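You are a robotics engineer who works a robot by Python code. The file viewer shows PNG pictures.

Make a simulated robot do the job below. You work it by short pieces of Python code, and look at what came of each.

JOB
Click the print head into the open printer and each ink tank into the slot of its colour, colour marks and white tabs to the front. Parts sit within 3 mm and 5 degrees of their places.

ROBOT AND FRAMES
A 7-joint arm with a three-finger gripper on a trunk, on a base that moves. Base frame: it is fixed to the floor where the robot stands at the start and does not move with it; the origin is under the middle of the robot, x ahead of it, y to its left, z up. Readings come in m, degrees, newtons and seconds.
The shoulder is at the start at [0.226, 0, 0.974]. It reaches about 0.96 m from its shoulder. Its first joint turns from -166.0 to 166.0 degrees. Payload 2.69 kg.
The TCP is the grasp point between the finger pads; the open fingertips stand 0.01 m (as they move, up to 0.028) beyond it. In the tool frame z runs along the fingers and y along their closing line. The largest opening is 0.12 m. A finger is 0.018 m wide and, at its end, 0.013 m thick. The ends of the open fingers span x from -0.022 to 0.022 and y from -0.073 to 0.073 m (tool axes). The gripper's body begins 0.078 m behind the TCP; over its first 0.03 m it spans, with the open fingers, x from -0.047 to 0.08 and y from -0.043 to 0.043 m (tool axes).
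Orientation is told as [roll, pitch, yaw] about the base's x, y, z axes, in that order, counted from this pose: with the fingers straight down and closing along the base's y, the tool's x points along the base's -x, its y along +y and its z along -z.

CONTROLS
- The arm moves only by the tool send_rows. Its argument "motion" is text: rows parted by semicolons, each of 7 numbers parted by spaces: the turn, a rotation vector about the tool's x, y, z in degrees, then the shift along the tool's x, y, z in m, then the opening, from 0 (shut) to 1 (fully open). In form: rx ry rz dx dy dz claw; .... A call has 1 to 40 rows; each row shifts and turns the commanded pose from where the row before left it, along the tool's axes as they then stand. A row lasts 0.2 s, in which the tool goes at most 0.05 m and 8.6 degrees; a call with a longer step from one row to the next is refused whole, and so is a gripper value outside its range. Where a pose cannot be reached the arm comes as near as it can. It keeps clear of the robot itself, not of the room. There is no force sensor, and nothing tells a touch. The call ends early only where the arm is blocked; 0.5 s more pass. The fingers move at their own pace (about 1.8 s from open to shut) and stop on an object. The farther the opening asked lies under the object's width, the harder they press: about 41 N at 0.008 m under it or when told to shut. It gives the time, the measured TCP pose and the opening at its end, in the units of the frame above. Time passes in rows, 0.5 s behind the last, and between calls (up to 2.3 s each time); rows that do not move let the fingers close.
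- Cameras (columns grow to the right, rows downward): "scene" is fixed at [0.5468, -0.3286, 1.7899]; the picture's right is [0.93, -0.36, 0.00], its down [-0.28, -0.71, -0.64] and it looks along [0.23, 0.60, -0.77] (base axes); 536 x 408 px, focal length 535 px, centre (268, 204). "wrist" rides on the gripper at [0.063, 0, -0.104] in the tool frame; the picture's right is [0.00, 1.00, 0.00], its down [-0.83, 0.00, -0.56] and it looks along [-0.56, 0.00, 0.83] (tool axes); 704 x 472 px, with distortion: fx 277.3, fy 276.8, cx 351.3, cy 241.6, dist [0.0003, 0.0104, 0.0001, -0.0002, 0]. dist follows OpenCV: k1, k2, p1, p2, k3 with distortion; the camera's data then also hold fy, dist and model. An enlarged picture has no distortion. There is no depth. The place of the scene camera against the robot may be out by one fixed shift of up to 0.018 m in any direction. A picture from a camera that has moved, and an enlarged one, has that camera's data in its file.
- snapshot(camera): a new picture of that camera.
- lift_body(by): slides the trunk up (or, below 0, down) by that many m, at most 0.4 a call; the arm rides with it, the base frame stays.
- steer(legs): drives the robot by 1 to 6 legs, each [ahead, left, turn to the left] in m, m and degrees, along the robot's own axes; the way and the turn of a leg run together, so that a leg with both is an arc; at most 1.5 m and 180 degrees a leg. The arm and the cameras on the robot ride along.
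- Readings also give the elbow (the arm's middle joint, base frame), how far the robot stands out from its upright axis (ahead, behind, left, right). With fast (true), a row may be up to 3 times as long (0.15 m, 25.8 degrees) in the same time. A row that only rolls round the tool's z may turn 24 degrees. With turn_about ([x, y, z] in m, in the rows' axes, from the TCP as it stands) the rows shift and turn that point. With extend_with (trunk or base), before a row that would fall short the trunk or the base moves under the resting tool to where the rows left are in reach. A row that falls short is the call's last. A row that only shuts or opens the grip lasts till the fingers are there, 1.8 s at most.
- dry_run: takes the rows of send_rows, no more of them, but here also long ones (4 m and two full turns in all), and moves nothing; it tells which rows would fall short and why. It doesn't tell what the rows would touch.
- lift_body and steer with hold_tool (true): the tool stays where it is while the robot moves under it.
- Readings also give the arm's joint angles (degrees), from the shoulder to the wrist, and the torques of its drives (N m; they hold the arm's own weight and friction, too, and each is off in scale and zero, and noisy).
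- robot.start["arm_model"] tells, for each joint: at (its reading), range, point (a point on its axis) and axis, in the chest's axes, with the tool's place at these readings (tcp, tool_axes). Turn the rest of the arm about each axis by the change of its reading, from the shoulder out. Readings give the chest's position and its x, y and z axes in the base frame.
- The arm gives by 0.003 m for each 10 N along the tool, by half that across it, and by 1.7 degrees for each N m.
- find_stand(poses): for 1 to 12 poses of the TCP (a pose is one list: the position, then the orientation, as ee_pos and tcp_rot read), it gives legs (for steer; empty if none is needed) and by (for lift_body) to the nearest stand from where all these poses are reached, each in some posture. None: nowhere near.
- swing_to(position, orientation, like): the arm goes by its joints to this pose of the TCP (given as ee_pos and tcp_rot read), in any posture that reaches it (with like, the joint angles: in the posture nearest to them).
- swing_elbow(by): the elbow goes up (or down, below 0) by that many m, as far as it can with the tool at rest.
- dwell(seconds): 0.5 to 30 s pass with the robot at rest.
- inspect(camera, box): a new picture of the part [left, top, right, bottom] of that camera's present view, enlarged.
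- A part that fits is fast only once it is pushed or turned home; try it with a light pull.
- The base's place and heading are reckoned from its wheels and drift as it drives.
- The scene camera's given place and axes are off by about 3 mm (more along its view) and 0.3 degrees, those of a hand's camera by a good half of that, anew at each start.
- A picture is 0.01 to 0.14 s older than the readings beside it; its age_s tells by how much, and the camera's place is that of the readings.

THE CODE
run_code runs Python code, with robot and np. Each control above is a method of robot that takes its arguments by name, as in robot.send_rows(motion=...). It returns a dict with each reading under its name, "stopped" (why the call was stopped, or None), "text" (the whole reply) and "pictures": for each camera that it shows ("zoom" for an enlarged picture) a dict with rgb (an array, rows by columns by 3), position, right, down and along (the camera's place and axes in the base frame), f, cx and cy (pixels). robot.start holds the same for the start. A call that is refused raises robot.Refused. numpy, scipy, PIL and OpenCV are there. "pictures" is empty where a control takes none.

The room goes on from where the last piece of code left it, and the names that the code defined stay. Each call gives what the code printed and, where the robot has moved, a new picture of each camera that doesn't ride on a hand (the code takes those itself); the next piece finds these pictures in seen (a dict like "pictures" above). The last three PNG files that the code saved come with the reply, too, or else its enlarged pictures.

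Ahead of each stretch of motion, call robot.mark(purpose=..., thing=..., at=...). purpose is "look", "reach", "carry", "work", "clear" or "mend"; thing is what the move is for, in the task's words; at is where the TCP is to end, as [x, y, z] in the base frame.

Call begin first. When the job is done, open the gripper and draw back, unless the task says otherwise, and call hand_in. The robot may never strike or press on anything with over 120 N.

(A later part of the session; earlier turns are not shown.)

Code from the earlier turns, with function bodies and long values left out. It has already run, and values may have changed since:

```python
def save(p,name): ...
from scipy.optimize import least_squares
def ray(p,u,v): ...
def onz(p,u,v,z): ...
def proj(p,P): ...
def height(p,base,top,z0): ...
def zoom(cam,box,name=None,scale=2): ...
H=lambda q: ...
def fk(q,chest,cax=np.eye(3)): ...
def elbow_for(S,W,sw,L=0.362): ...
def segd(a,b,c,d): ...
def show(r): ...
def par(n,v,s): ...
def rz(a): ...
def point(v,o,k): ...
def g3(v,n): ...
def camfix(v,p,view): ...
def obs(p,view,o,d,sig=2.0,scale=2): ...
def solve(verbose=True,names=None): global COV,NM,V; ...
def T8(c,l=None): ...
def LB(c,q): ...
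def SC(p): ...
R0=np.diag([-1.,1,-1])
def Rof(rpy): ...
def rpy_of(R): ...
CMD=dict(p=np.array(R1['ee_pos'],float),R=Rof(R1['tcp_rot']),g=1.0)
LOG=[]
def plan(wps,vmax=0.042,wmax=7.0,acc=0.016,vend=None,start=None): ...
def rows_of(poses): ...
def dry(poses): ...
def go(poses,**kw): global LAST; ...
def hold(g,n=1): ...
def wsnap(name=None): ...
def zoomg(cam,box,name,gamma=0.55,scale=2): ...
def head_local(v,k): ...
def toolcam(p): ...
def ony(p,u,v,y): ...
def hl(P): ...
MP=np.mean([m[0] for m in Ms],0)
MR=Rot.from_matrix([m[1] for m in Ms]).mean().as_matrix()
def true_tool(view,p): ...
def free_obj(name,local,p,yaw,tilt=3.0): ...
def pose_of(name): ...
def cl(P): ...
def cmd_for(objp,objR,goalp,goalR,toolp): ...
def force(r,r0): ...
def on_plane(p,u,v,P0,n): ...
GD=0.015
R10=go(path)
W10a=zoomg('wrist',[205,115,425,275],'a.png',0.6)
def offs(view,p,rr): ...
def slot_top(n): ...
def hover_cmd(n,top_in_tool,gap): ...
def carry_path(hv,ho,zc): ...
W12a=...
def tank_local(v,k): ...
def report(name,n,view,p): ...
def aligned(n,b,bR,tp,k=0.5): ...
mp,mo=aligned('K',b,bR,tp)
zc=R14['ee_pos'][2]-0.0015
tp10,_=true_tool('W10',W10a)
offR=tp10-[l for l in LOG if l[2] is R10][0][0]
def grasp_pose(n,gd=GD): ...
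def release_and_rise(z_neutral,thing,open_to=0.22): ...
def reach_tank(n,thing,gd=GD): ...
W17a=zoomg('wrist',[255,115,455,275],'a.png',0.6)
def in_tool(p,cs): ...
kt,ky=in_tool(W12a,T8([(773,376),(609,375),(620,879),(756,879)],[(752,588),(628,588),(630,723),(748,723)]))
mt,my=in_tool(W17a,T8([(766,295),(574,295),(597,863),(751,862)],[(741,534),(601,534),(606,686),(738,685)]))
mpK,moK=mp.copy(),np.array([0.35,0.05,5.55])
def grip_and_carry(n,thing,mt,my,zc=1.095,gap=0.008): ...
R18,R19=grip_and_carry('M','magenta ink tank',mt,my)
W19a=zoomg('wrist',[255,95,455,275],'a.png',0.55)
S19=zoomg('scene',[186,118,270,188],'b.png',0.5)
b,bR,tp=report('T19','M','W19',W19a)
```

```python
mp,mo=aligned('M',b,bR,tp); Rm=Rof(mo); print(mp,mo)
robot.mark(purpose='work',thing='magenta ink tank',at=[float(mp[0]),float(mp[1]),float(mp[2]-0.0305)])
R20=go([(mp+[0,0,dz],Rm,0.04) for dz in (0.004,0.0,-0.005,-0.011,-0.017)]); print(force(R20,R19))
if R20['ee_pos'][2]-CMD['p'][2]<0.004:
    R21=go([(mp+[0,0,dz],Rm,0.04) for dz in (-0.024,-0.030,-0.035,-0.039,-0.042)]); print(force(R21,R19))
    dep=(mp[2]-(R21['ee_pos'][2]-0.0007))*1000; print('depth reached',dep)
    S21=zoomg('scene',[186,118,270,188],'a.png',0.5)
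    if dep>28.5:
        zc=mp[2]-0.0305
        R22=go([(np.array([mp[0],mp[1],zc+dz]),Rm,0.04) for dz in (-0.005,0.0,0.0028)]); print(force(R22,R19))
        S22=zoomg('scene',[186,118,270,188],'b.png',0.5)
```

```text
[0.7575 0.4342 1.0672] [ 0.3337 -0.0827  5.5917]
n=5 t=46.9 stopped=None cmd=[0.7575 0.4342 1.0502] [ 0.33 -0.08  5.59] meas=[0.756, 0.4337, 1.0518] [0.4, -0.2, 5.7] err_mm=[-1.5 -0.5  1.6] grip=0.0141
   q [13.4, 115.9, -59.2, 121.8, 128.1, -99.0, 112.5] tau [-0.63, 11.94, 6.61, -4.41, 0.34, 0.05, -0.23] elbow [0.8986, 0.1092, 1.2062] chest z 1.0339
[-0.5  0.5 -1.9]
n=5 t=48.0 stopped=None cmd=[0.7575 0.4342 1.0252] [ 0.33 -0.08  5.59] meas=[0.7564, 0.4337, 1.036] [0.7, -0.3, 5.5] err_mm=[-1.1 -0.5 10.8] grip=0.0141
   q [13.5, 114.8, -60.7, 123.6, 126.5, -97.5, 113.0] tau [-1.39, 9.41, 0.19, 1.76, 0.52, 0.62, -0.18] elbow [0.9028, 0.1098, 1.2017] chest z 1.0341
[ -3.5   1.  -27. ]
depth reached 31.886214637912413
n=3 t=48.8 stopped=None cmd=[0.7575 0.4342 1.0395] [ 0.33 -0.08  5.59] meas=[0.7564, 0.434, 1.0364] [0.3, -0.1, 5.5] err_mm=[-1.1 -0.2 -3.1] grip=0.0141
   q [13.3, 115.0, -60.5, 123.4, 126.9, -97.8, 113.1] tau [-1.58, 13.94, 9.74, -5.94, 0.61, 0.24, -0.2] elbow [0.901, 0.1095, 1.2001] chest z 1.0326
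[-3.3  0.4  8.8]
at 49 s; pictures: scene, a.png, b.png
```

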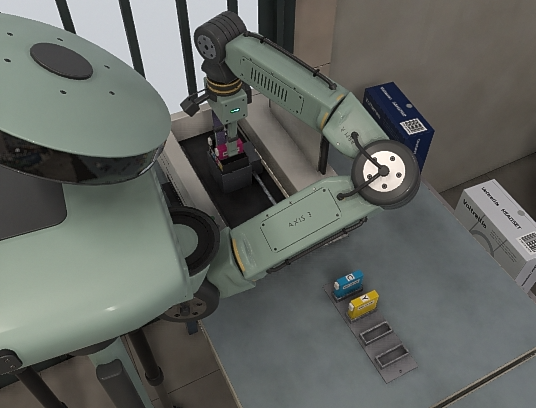

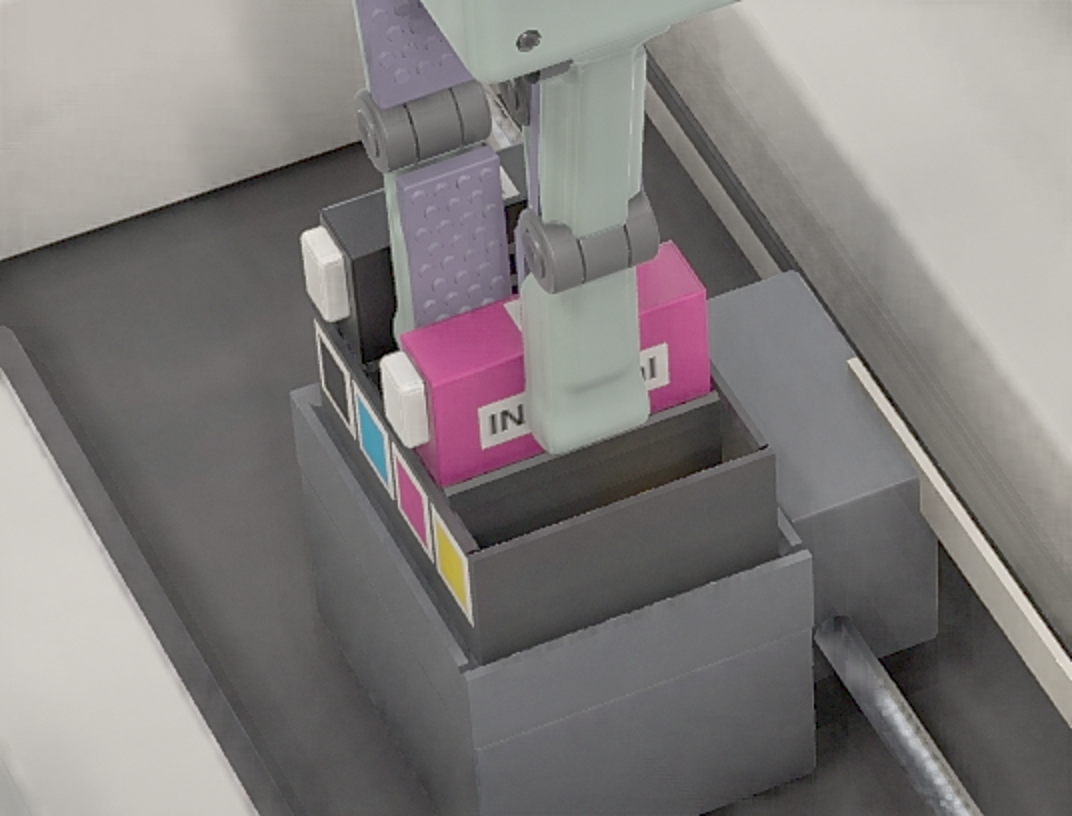

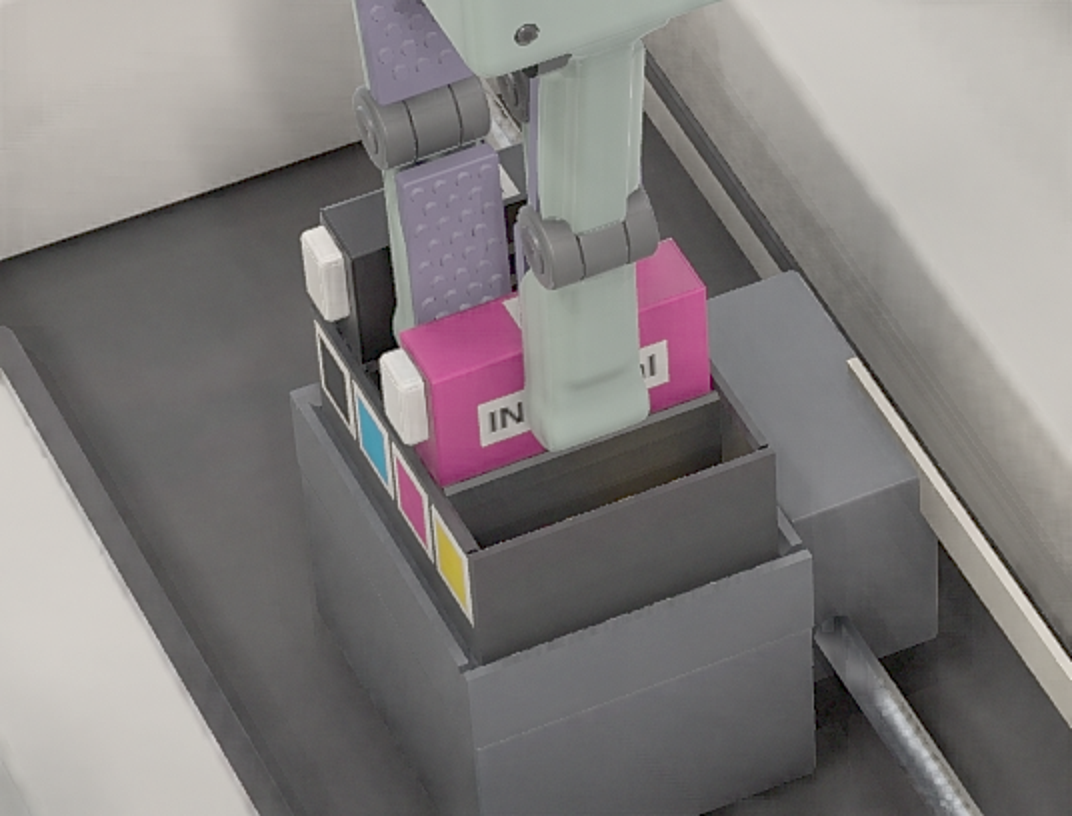

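```python
R23=release_and_rise(zc,'magenta ink tank',open_to=0.17)
S23=zoomg('scene',[186,118,270,188],'b.png',0.5)
offR=offR+np.array([0.0002,0.0006,0.0002])
def reach_tank(n,thing,gd=GD):
    g_,ya=grasp_pose(n,gd); ya+=0.15; robot.mark(purpose='reach',thing=thing,at=[float(x) for x in g_])
    ymid=max(g_[1]+0.075,0.15)
    path=plan([([0.785,0.35,1.074],None,0.26),([g_[0]-0.03,ymid,1.058],[0.1,0.1,ya],0.28),([g_[0]-0.001,g_[1]+0.003,0.995],None,0.28),([g_[0],g_[1],0.963],None,0.28),(g_,None,0.28)],acc=0.013,vend=0.005)
    return go(path)
R24=reach_tank('C','cyan ink tank',gd=0.0115)
W24a=zoomg('wrist',[255,115,455,275],'a.png',0.6)
```

```text
n=5 t=50.6 stopped=None cmd=[0.7585 0.4312 1.068 ] [ 0.33 -0.08  5.59] meas=[0.7566, 0.4298, 1.0686] [0.1, -0.2, 5.6] err_mm=[-1.9 -1.4  0.6] grip=0.0228
   q [13.4, 116.5, -57.3, 120.0, 129.7, -101.2, 112.2] tau [-0.7, 12.69, 6.88, -4.63, 0.08, -0.03, -0.21] elbow [0.8967, 0.1083, 1.2138] chest z 1.0331
n=15 t=53.9 stopped=None cmd=[0.8838 0.1189 0.9333] [0.1  0.1  5.54] meas=[0.8824, 0.117, 0.934] [0.0, -0.2, 5.7] err_mm=[-1.4 -1.9  0.7] grip=0.0336
   q [78.2, 100.9, -68.1, 137.1, 113.5, -96.1, 56.0] tau [-0.06, 13.18, 7.68, -2.49, 0.09, 0.01, -0.25] elbow [0.6856, -0.1819, 1.1167] chest z 1.0341
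at 54 s; pictures: scene, b.png, a.png
```

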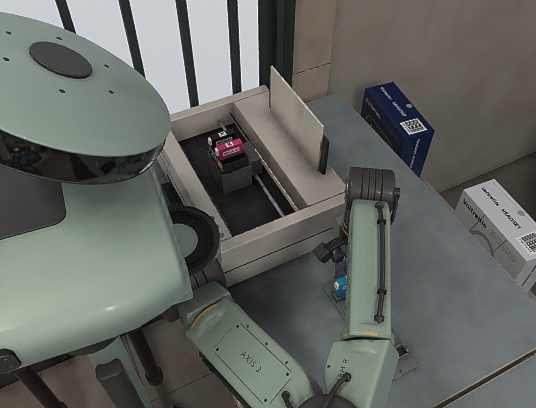

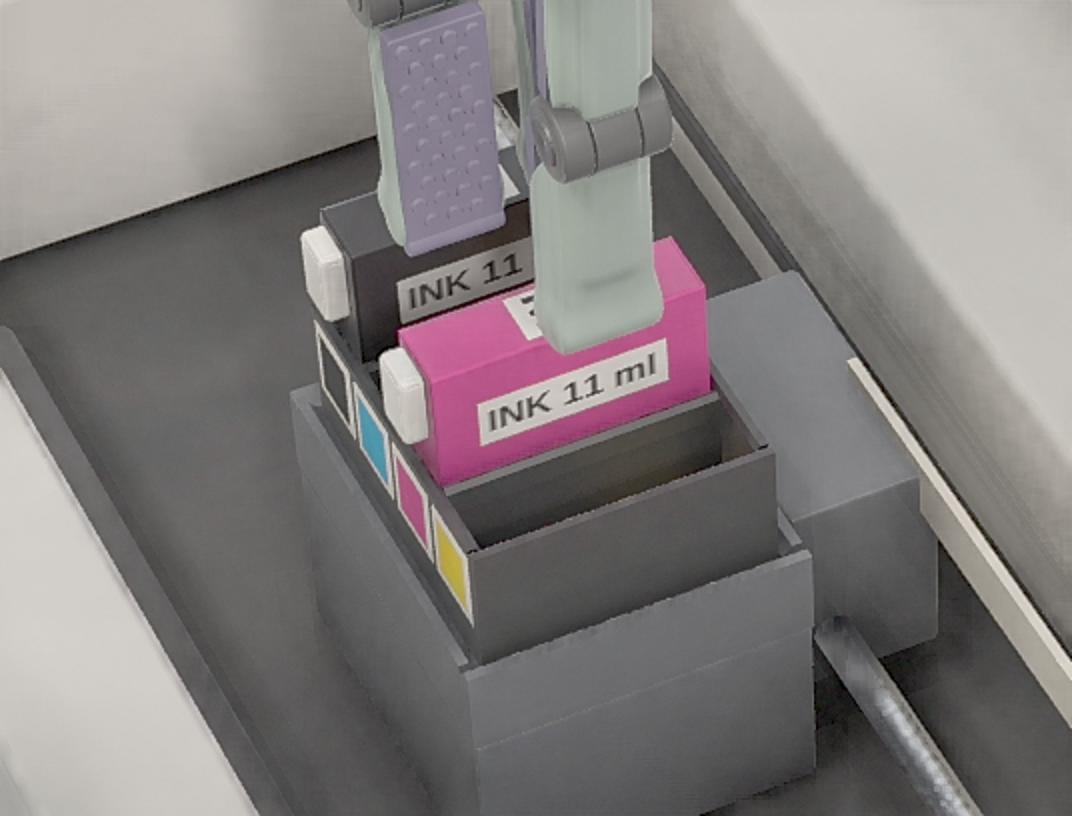

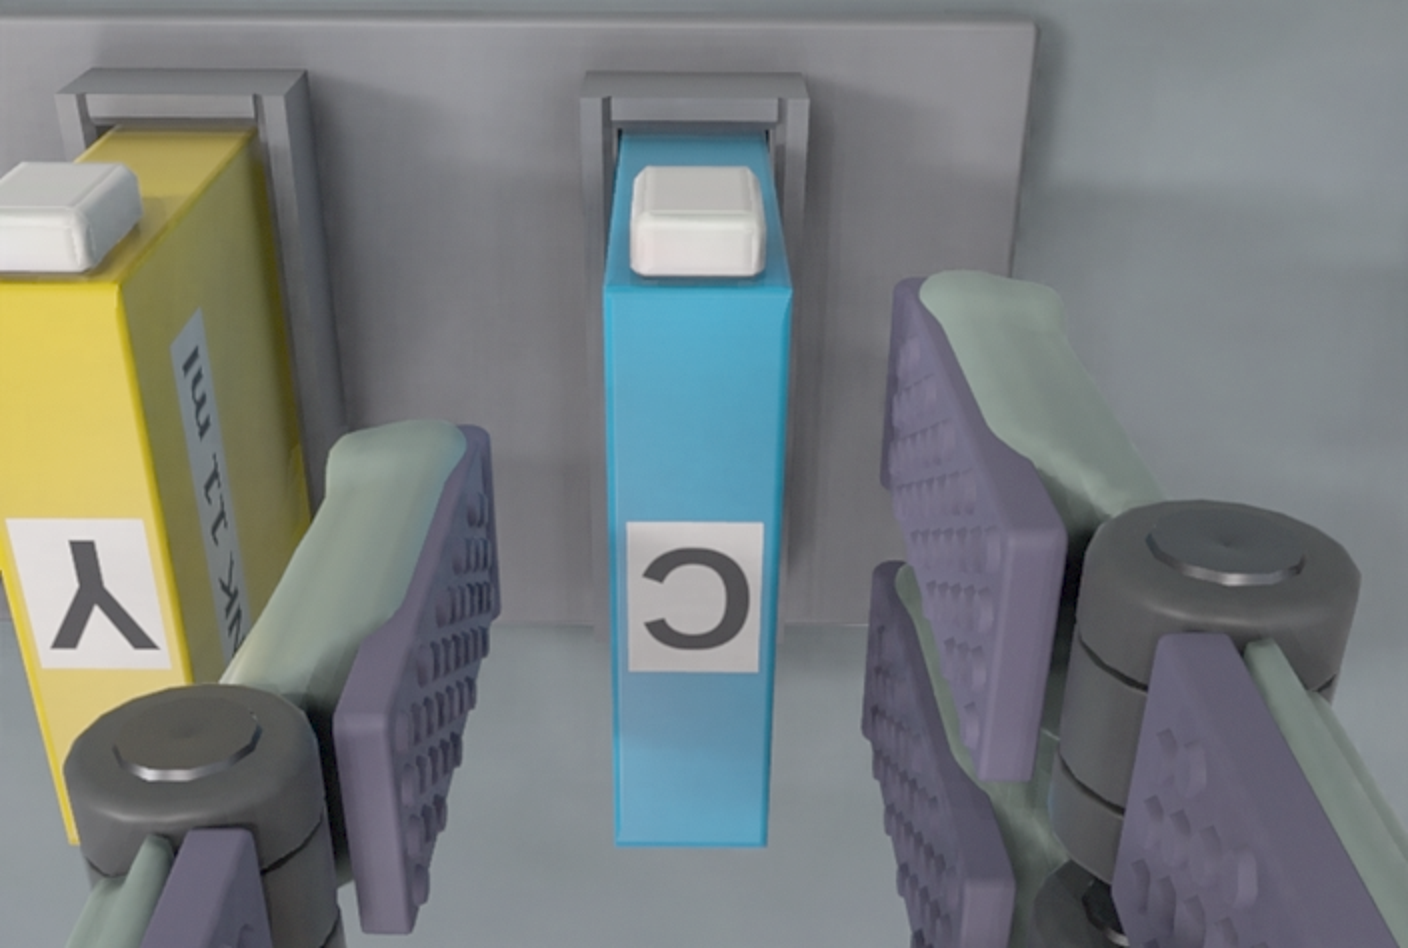

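```python
ct,cy_=in_tool(W24a,T8([(792,289),(605,288),(615,846),(768,847)],[(764,523),(626,522),(629,672),(759,673)])); print('C',ct*1000,cy_)
moK=np.array([0.3,0.0,5.57])
def grip_and_carry2(n,thing,mt,my,gap=0.008):
    d=CMD['R']@np.array([0,mt[1]-0.00055,0]); R=Rof(rpy_of(CMD['R'])+[0,0,(my-ky)]); p=CMD['p']+d
    robot.mark(purpose='reach',thing=thing,at=[float(x) for x in p])
    r=go([(p,R,0.2),(p,R,0.04)])
    if not 0.010<r['gripper_width']<0.016: return r,None
    dt=np.array([mt[0]-kt[0],0,mt[2]-kt[2]])
    hv=mpK+[0.0001,0,0.0005]+slot_top(n)-slot_top('K')-Rof(moK)@dt+[0,0,gap]
    robot.mark(purpose='carry',thing=thing,at=[float(x) for x in hv])
    p0=CMD['p']; zc=hv[2]-gap+0.024+0.024
    ymid=max(p0[1]+0.06,0.15)
    pp=plan([(p0+[0,0,0.03],None,None),(p0+[-0.002,0.006,0.085],None,None),([p0[0]-0.03,ymid,1.08],None,None),([0.79,0.32,zc],moK,None),([hv[0]+0.002,hv[1]-0.018,zc],None,None),([hv[0],hv[1],zc-0.013],None,None),(hv,None,None)],acc=0.012,vend=0.004)
    for P,Q,g in pp[-8:]: print(P)
    return r,go(pp)
R25,R26=grip_and_carry2('C','cyan ink tank',ct,cy_)
W26a=zoomg('wrist',[255,95,455,275],'a.png',0.55)
S26=zoomg('scene',[186,108,270,178],'b.png',0.5)
```

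```text
C [-0.7989  1.1042 15.672 ] -0.2129683877488949
n=2 t=55.0 stopped=None cmd=[0.8837 0.1195 0.9333] [0.1  0.1  5.34] meas=[0.8806, 0.1177, 0.9349] [0.1, -0.2, 5.2] err_mm=[-3.1 -1.8  1.6] grip=0.0141
   q [78.1, 101.1, -68.0, 137.3, 113.6, -96.0, 56.7] tau [-0.45, 13.37, 7.37, -2.86, 0.1, -0.1, -0.22] elbow [0.6868, -0.1799, 1.1157] chest z 1.0342
[0.7835 0.3386 1.1179]
[0.7715 0.3754 1.1179]
[0.7628 0.4071 1.1179]
[0.7576 0.4337 1.1179]
[0.7557 0.451  1.1069]
[0.7557 0.4514 1.0914]
[0.7557 0.4514 1.0818]
[0.7557 0.4514 1.0779]
n=17 t=58.9 stopped=None cmd=[0.7557 0.4514 1.0779] [0.3  0.   5.57] meas=[0.7557, 0.4502, 1.0775] [0.2, -0.3, 5.6] err_mm=[ 0.  -1.2 -0.4] grip=0.0141
   q [8.9, 116.4, -58.3, 116.4, 128.3, -102.8, 113.3] tau [-0.62, 13.43, 7.48, -4.62, 0.12, 0.0, -0.23] elbow [0.8985, 0.1347, 1.2126] chest z 1.0339
at 59 s; pictures: scene, a.png, b.png
```

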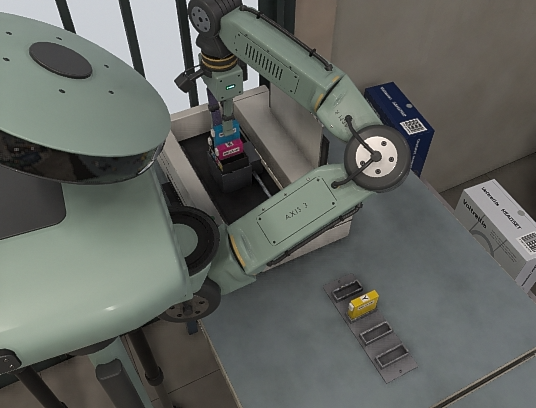

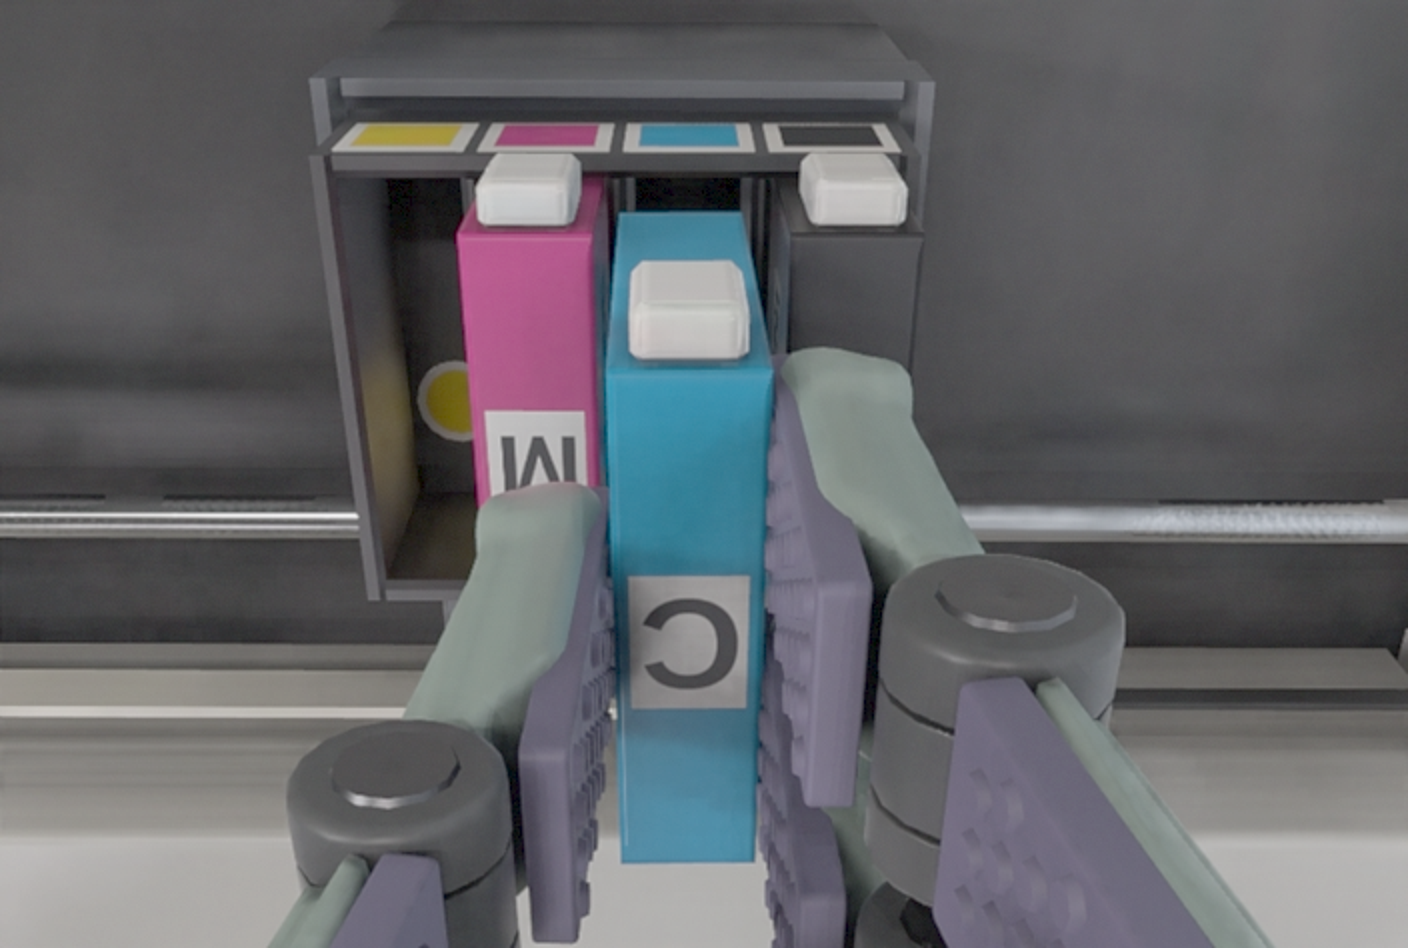

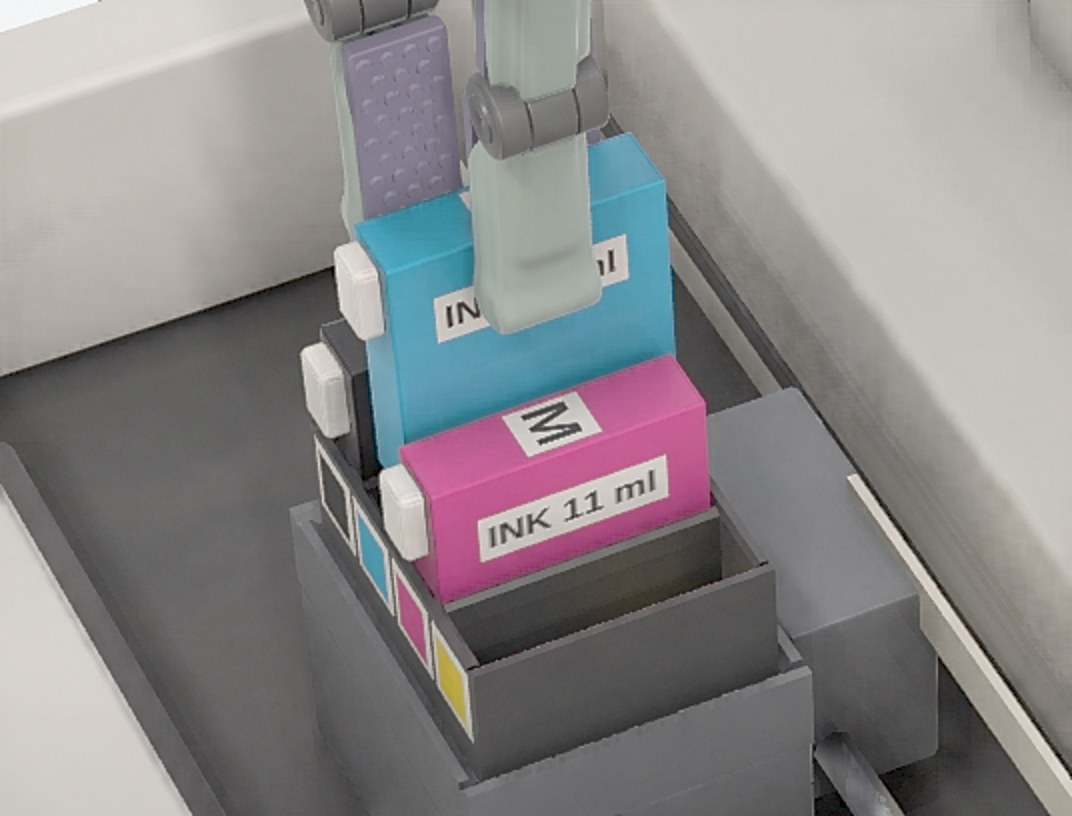

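```python
free_obj('T26',lambda v,k:tank_local(v,k),[0.756,0.451,1.062],5.6)
free_obj('MS',lambda v,k:tank_local(v,k),[0.757,0.435,1.024],5.6,tilt=0.3)
obs(W26a,'W26','T26',{**T8([(770,370),(608,369),(621,862),(755,862)],[(750,576),(628,576),(630,709),(746,709)]),'bFL':(741,213),'bFR':(619,212)},sig=2)
obs(W26a,'W26','HS',{**LB('K',[(901,153),(769,153),(762,124),(885,124)]),**LB('C',[(755,153),(624,153),(627,123),(749,123)]),**LB('M',[(610,153),(477,153),(491,123),(614,123)]),**LB('Y',[(464,152),(331,152),(356,123),(479,123)]),'tFR':(309,156),'tBR':(368,601)},sig=2)
obs(W26a,'W26','c',dict(FR=(309,78),FL=(934,83)),sig=2)
obs(W26a,'W26','MS',{'FR':(457,233),'FL':(592,234),'lFR':(485,411),'lFL':(585,411)},sig=2)
obs(S26,'s','MS',T8([(399,447),(434,496),(706,402),(670,355)],[(502,418),(529,457),(602,431),(575,392)]),sig=2)
obs(S26,'s','T26',{'FL':(353,226),'FR':(387,274),'BR':(665,180),'BL':(630,133)},sig=2)
solve(names=['T26','W26','MS'])
HA=np.degrees(V['HSr_z'])
b,bR,tp=report('T26','C','W26',W26a)
print('M seated rel slot',rz(np.radians(HA)).T@(g3(V,'MS_')-[0,0,V['tH']]-slot_top('M'))*1000)
t=dict(W24a); t.update(position=MP,right=MR[:,0],down=MR[:,1],along=MR[:,2]); t=camfix(V,t,'tool'); h=0.0336/2
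for yc in (0.0003,0.0005,0.0007): print('tips',ony(t,489/2,432/2,-h+yc),ony(t,895/2,285/2,h+yc),ony(t,873/2,570/2,h+yc))
```

```text
s c {'FR': (np.float64(0.8), np.float64(2.2))}
s HS {'tFL': (np.float64(-2.1), np.float64(-3.1))}
rms 0.46
T26_x=757.6±0.7  T26_y=451.9±0.8  T26_z=1061.4±1.5  T26r_x=-0.72°±0.23  T26r_y=0.14°±0.20  T26r_z=5.84°±0.22  MS_x=757.3±0.7  MS_y=434.9±0.8  MS_z=1024.5±1.5  MSr_x=-0.02°±0.29  MSr_y=0.08°±0.27  MSr_z=5.84°±0.39  W26_x=-0.4±0.3  W26r_x=0.02°±0.09  W26_y=0.1±0.4  W26r_y=0.02°±0.08  W26_z=0.2±0.3  W26r_z=0.03°±0.08
bottom - slot mouth (head axes, mm) [ 1.9672 -0.9062  6.6779]  rpy [-0.7249  0.1369  0.1535]
top in tool [-1.3285  0.4275 15.5597] tool rpy [ 0.2619 -0.1989  5.716 ] off [ 0.6208 -0.179  -0.8969]
M seated rel slot [  0.1472   0.0649 -30.2606]
tips [ 0.0091 -0.0165  0.027 ] [0.0223 0.0171 0.0258] [-0.0035  0.0171  0.0261]
tips [ 0.0098 -0.0163  0.0254] [0.0218 0.0173 0.0273] [-0.0043  0.0173  0.0276]
tips [ 0.0105 -0.0161  0.0238] [0.0213 0.0175 0.0288] [-0.0051  0.0175  0.0291]
at 59 s; pictures: none, as the robot has not moved
```

```python
mp,mo=aligned('C',b,bR,tp,k=0.7); Rm=Rof(mo); print(mp,mo)
robot.mark(purpose='work',thing='cyan ink tank',at=[float(mp[0]),float(mp[1]),float(mp[2]-0.018)])
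R27=go([(mp+[0,0,dz],Rm,0.04) for dz in (0.005,0.002,-0.001,-0.006,-0.011,-0.0155,-0.018)]); print(force(R27,R26))
S27=zoomg('scene',[186,108,270,178],'a.png',0.5)
if R27['ee_pos'][2]-CMD['p'][2]<0.003:
    R28=go(hold(0.217))
    S28=zoomg('scene',[186,108,270,178],'b.png',0.5)
    W28a=zoomg('wrist',[255,95,455,275],'c.png',0.55)
```

```text
[0.7536 0.4515 1.0712] [ 0.8074 -0.0936  5.4155]
n=7 t=60.6 stopped=None cmd=[0.7536 0.4515 1.0532] [ 0.81 -0.09  5.42] meas=[0.753, 0.4512, 1.0561] [1.1, -0.5, 5.1] err_mm=[-0.6 -0.3  2.9] grip=0.0141
   q [9.5, 114.9, -59.6, 119.9, 126.3, -100.1, 115.0] tau [-1.29, 12.41, 6.96, -3.39, 1.18, 0.33, -0.22] elbow [0.9019, 0.1319, 1.1994] chest z 1.0338
[-3.2 -0.7 -3.5]
n=1 t=61.4 stopped=None cmd=[0.7536 0.4515 1.0532] [ 0.81 -0.09  5.42] meas=[0.7528, 0.4511, 1.0542] [0.6, -0.3, 5.6] err_mm=[-0.8 -0.4  1. ] grip=0.0259
   q [9.1, 115.0, -59.9, 119.6, 126.5, -100.3, 114.5] tau [-0.35, 12.64, 7.3, -4.65, 0.1, -0.07, -0.24] elbow [0.9017, 0.1335, 1.2005] chest z 1.0339
at 61 s; pictures: scene, a.png, b.png, c.png
```

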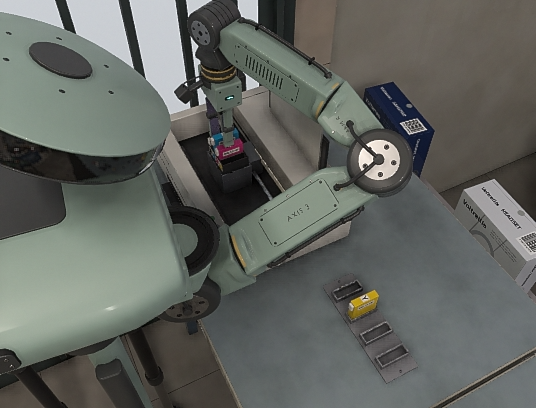

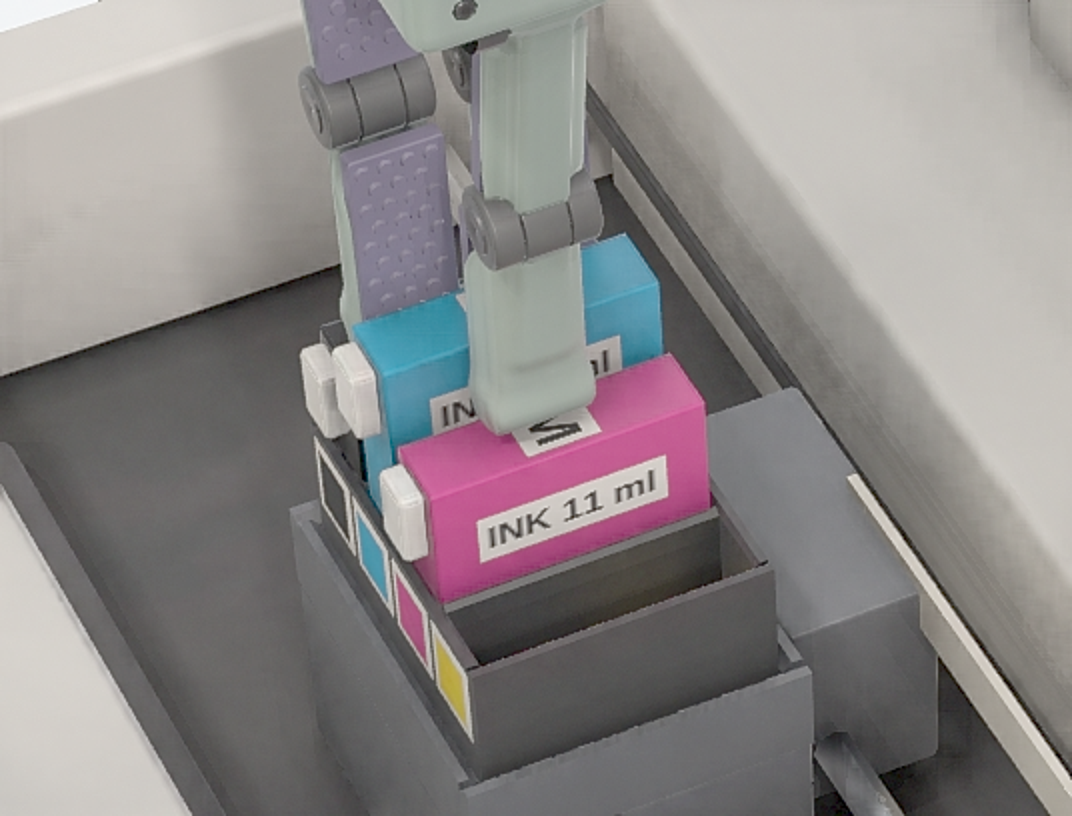

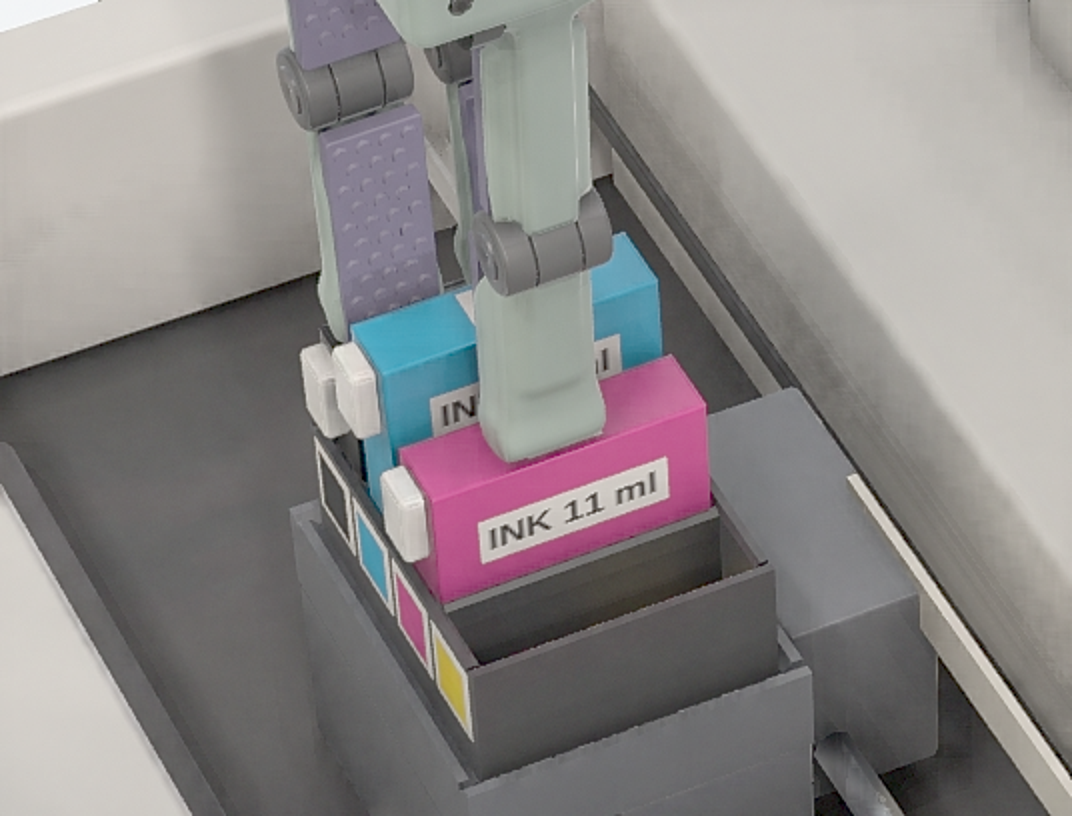

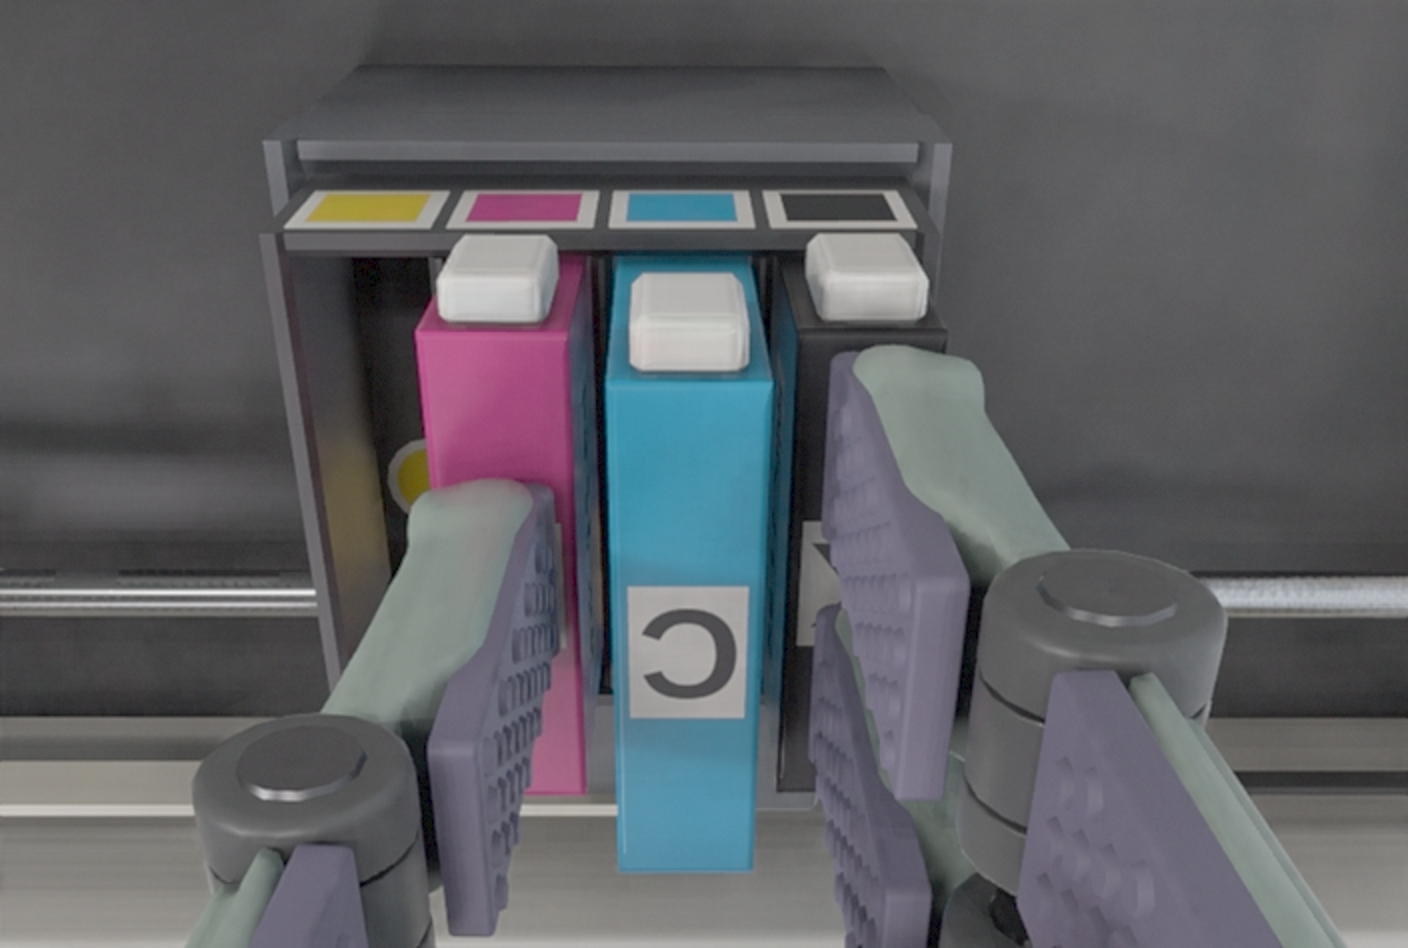

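```python
Rh=rz(np.radians(HA)); ex,ey=Rh[:,0],Rh[:,1]
c=CMD['p'].copy(); Rp=Rof([0.15,0.1,5.57])
pc=c+ey*0.0197+ex*0.001
def at(p,z): return np.array([p[0],p[1],z])
robot.mark(purpose='work',thing='cyan ink tank',at=[float(pc[0]),float(pc[1]),1.05])
ps=[(at(c,1.060),CMD['R'],0.217),(at(c,1.068),Rp,0.217),(at(c+ey*0.005,1.072),Rp,0.217),(at(c+ey*0.014+ex*0.0007,1.072),Rp,0.217),(at(pc,1.070),Rp,0.217)]
ps+=[(at(pc,z),Rp,0.217) for z in (1.065,1.059,1.053,1.047,1.042,1.038)]
R29=go(ps); print(force(R29,R28))
S29=zoomg('scene',[186,108,270,178],'b.png',0.5)
W29a=zoomg('wrist',[215,95,415,275],'c.png',0.55)
```

```text
n=11 t=64.0 stopped=None cmd=[0.7526 0.4712 1.038 ] [0.15 0.1  5.57] meas=[0.7515, 0.4687, 1.053] [-0.8, -0.4, 5.6] err_mm=[-1.1 -2.5 15. ] grip=0.0277
   q [5.3, 115.8, -63.0, 116.8, 125.6, -100.7, 114.6] tau [-3.5, 8.83, -0.89, 1.5, 0.06, 3.13, -0.17] elbow [0.9024, 0.1532, 1.2059] chest z 1.0341
[ -6.    9.3 -32.4]
at 64 s; pictures: scene, b.png, c.png
```

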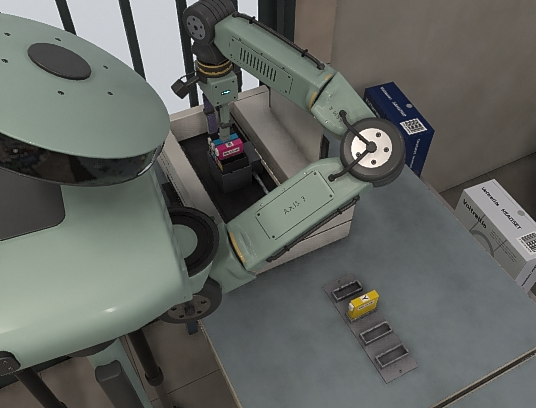

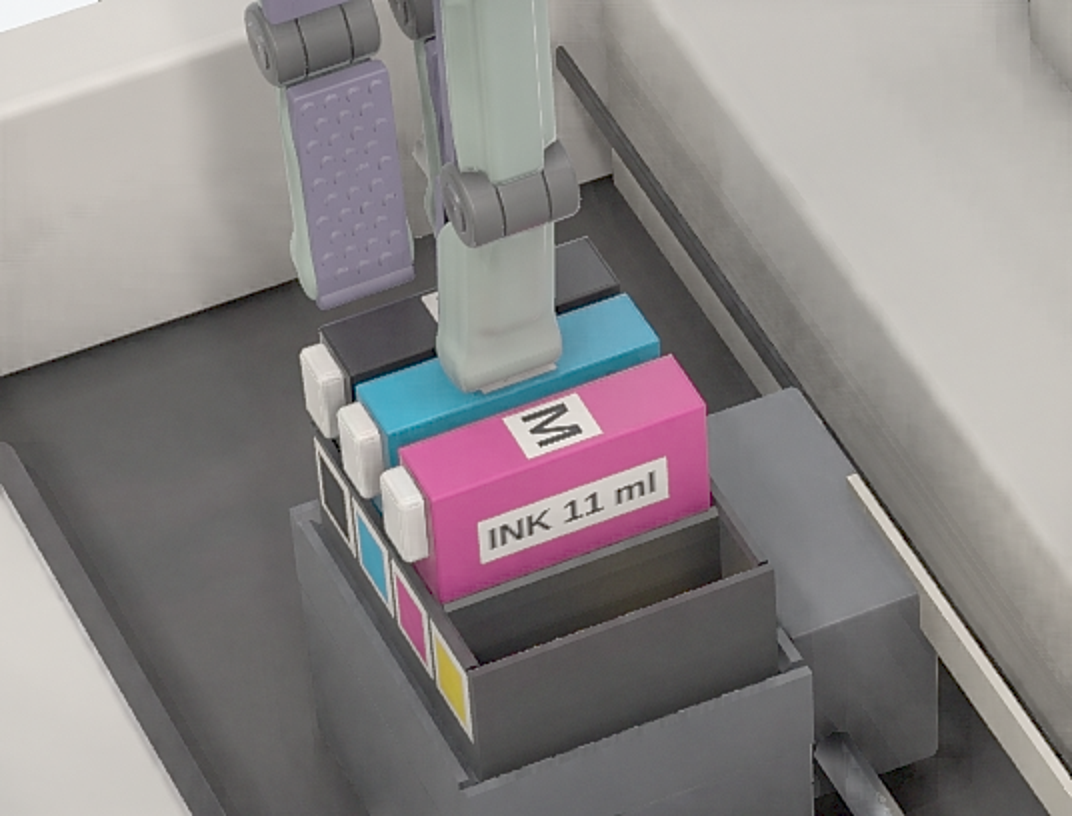

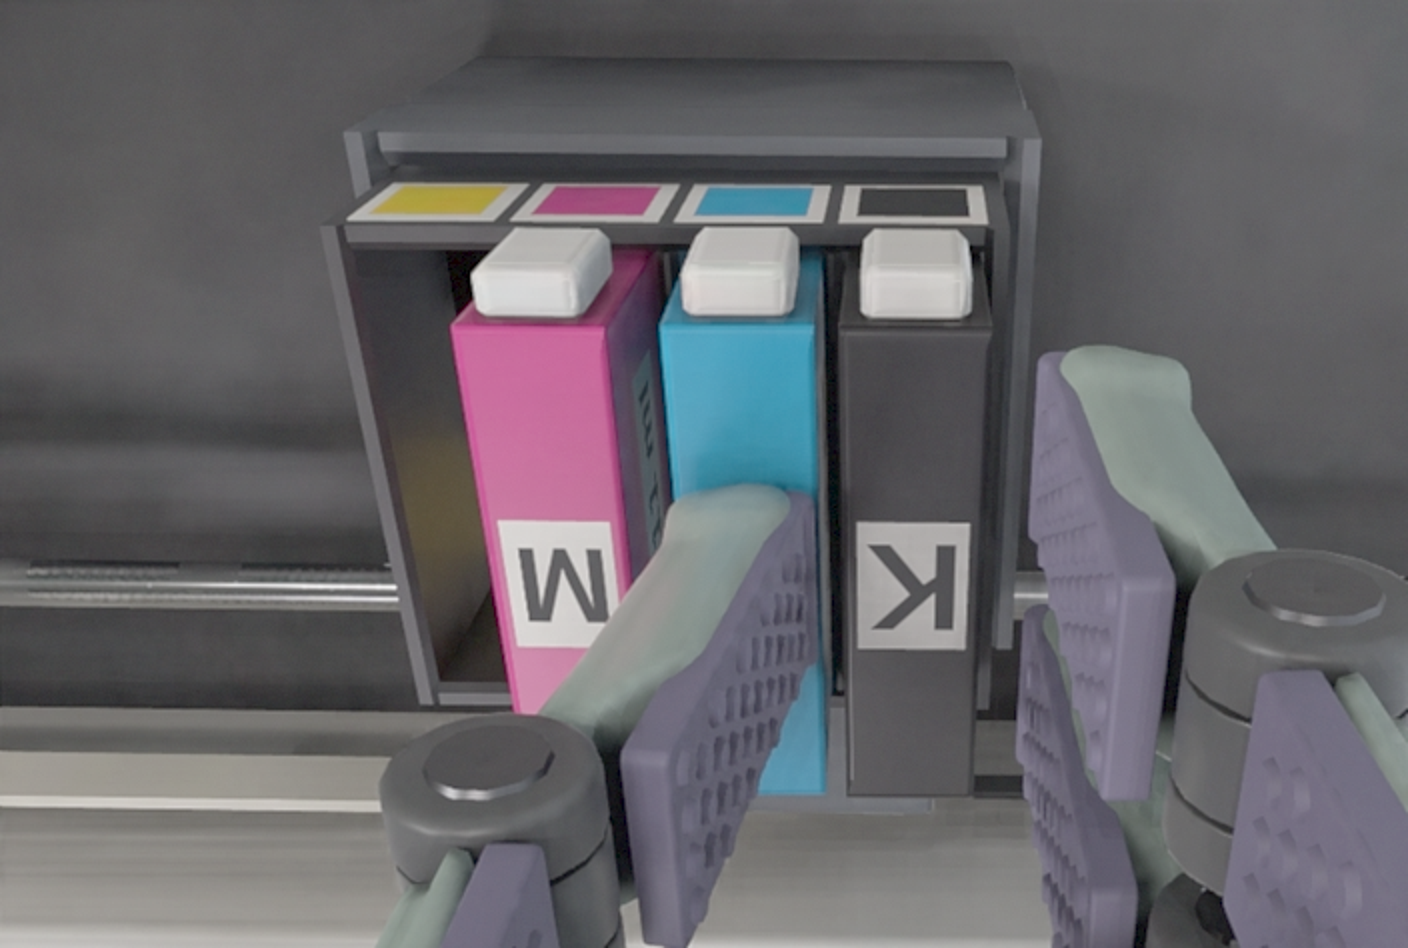

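```python
c=CMD['p'].copy(); top=np.array([c[0]+0.002,c[1]-0.005,1.075])
robot.mark(purpose='clear',thing='cyan ink tank',at=[float(x) for x in top])
R30=go(plan([(at(c,1.06),None,0.217),(top,None,0.217)],acc=0.011))
S30=zoomg('scene',[186,108,270,178],'b.png',0.5)
W30a=zoomg('wrist',[215,95,415,275],'c.png',0.55)
def reach_tank(n,thing,gd=GD):
    g_,ya=grasp_pose(n,gd); ya+=0.05; robot.mark(purpose='reach',thing=thing,at=[float(x) for x in g_])
    ymid=max(g_[1]+0.085,0.15)
    path=plan([([0.785,0.35,1.08],None,0.26),([g_[0]-0.03,ymid,1.058],[0.1,0.1,ya],0.28),([g_[0]-0.001,g_[1]+0.003,0.995],None,0.28),([g_[0],g_[1],0.963],None,0.28),(g_,None,0.28)],acc=0.013,vend=0.005)
    return go(path)
R31=reach_tank('Y','yellow ink tank',gd=0.0115)
W31a=zoomg('wrist',[255,115,455,275],'a.png',0.6)
```

```text
n=3 t=65.1 stopped=None cmd=[0.7546 0.4662 1.075 ] [0.15 0.1  5.57] meas=[0.754, 0.4663, 1.076] [0.0, 0.0, 5.6] err_mm=[-0.6  0.1  1. ] grip=0.0258
   q [6.3, 116.5, -59.9, 114.8, 127.3, -102.6, 113.8] tau [-0.78, 13.82, 7.43, -4.56, 0.14, -0.16, -0.24] elbow [0.8988, 0.1483, 1.2131] chest z 1.0343
n=17 t=68.9 stopped=None cmd=[0.8885 0.0691 0.9333] [0.1  0.1  5.35] meas=[0.889, 0.0678, 0.934] [0.0, 0.0, 5.3] err_mm=[ 0.5 -1.3  0.7] grip=0.0328
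   q [85.8, 102.4, -69.6, 134.4, 113.1, -95.4, 46.0] tau [-0.19, 13.29, 7.52, -2.41, 0.02, -0.04, -0.21] elbow [0.6384, -0.193, 1.1224] chest z 1.0333
at 69 s; pictures: scene, b.png, c.png, a.png
```

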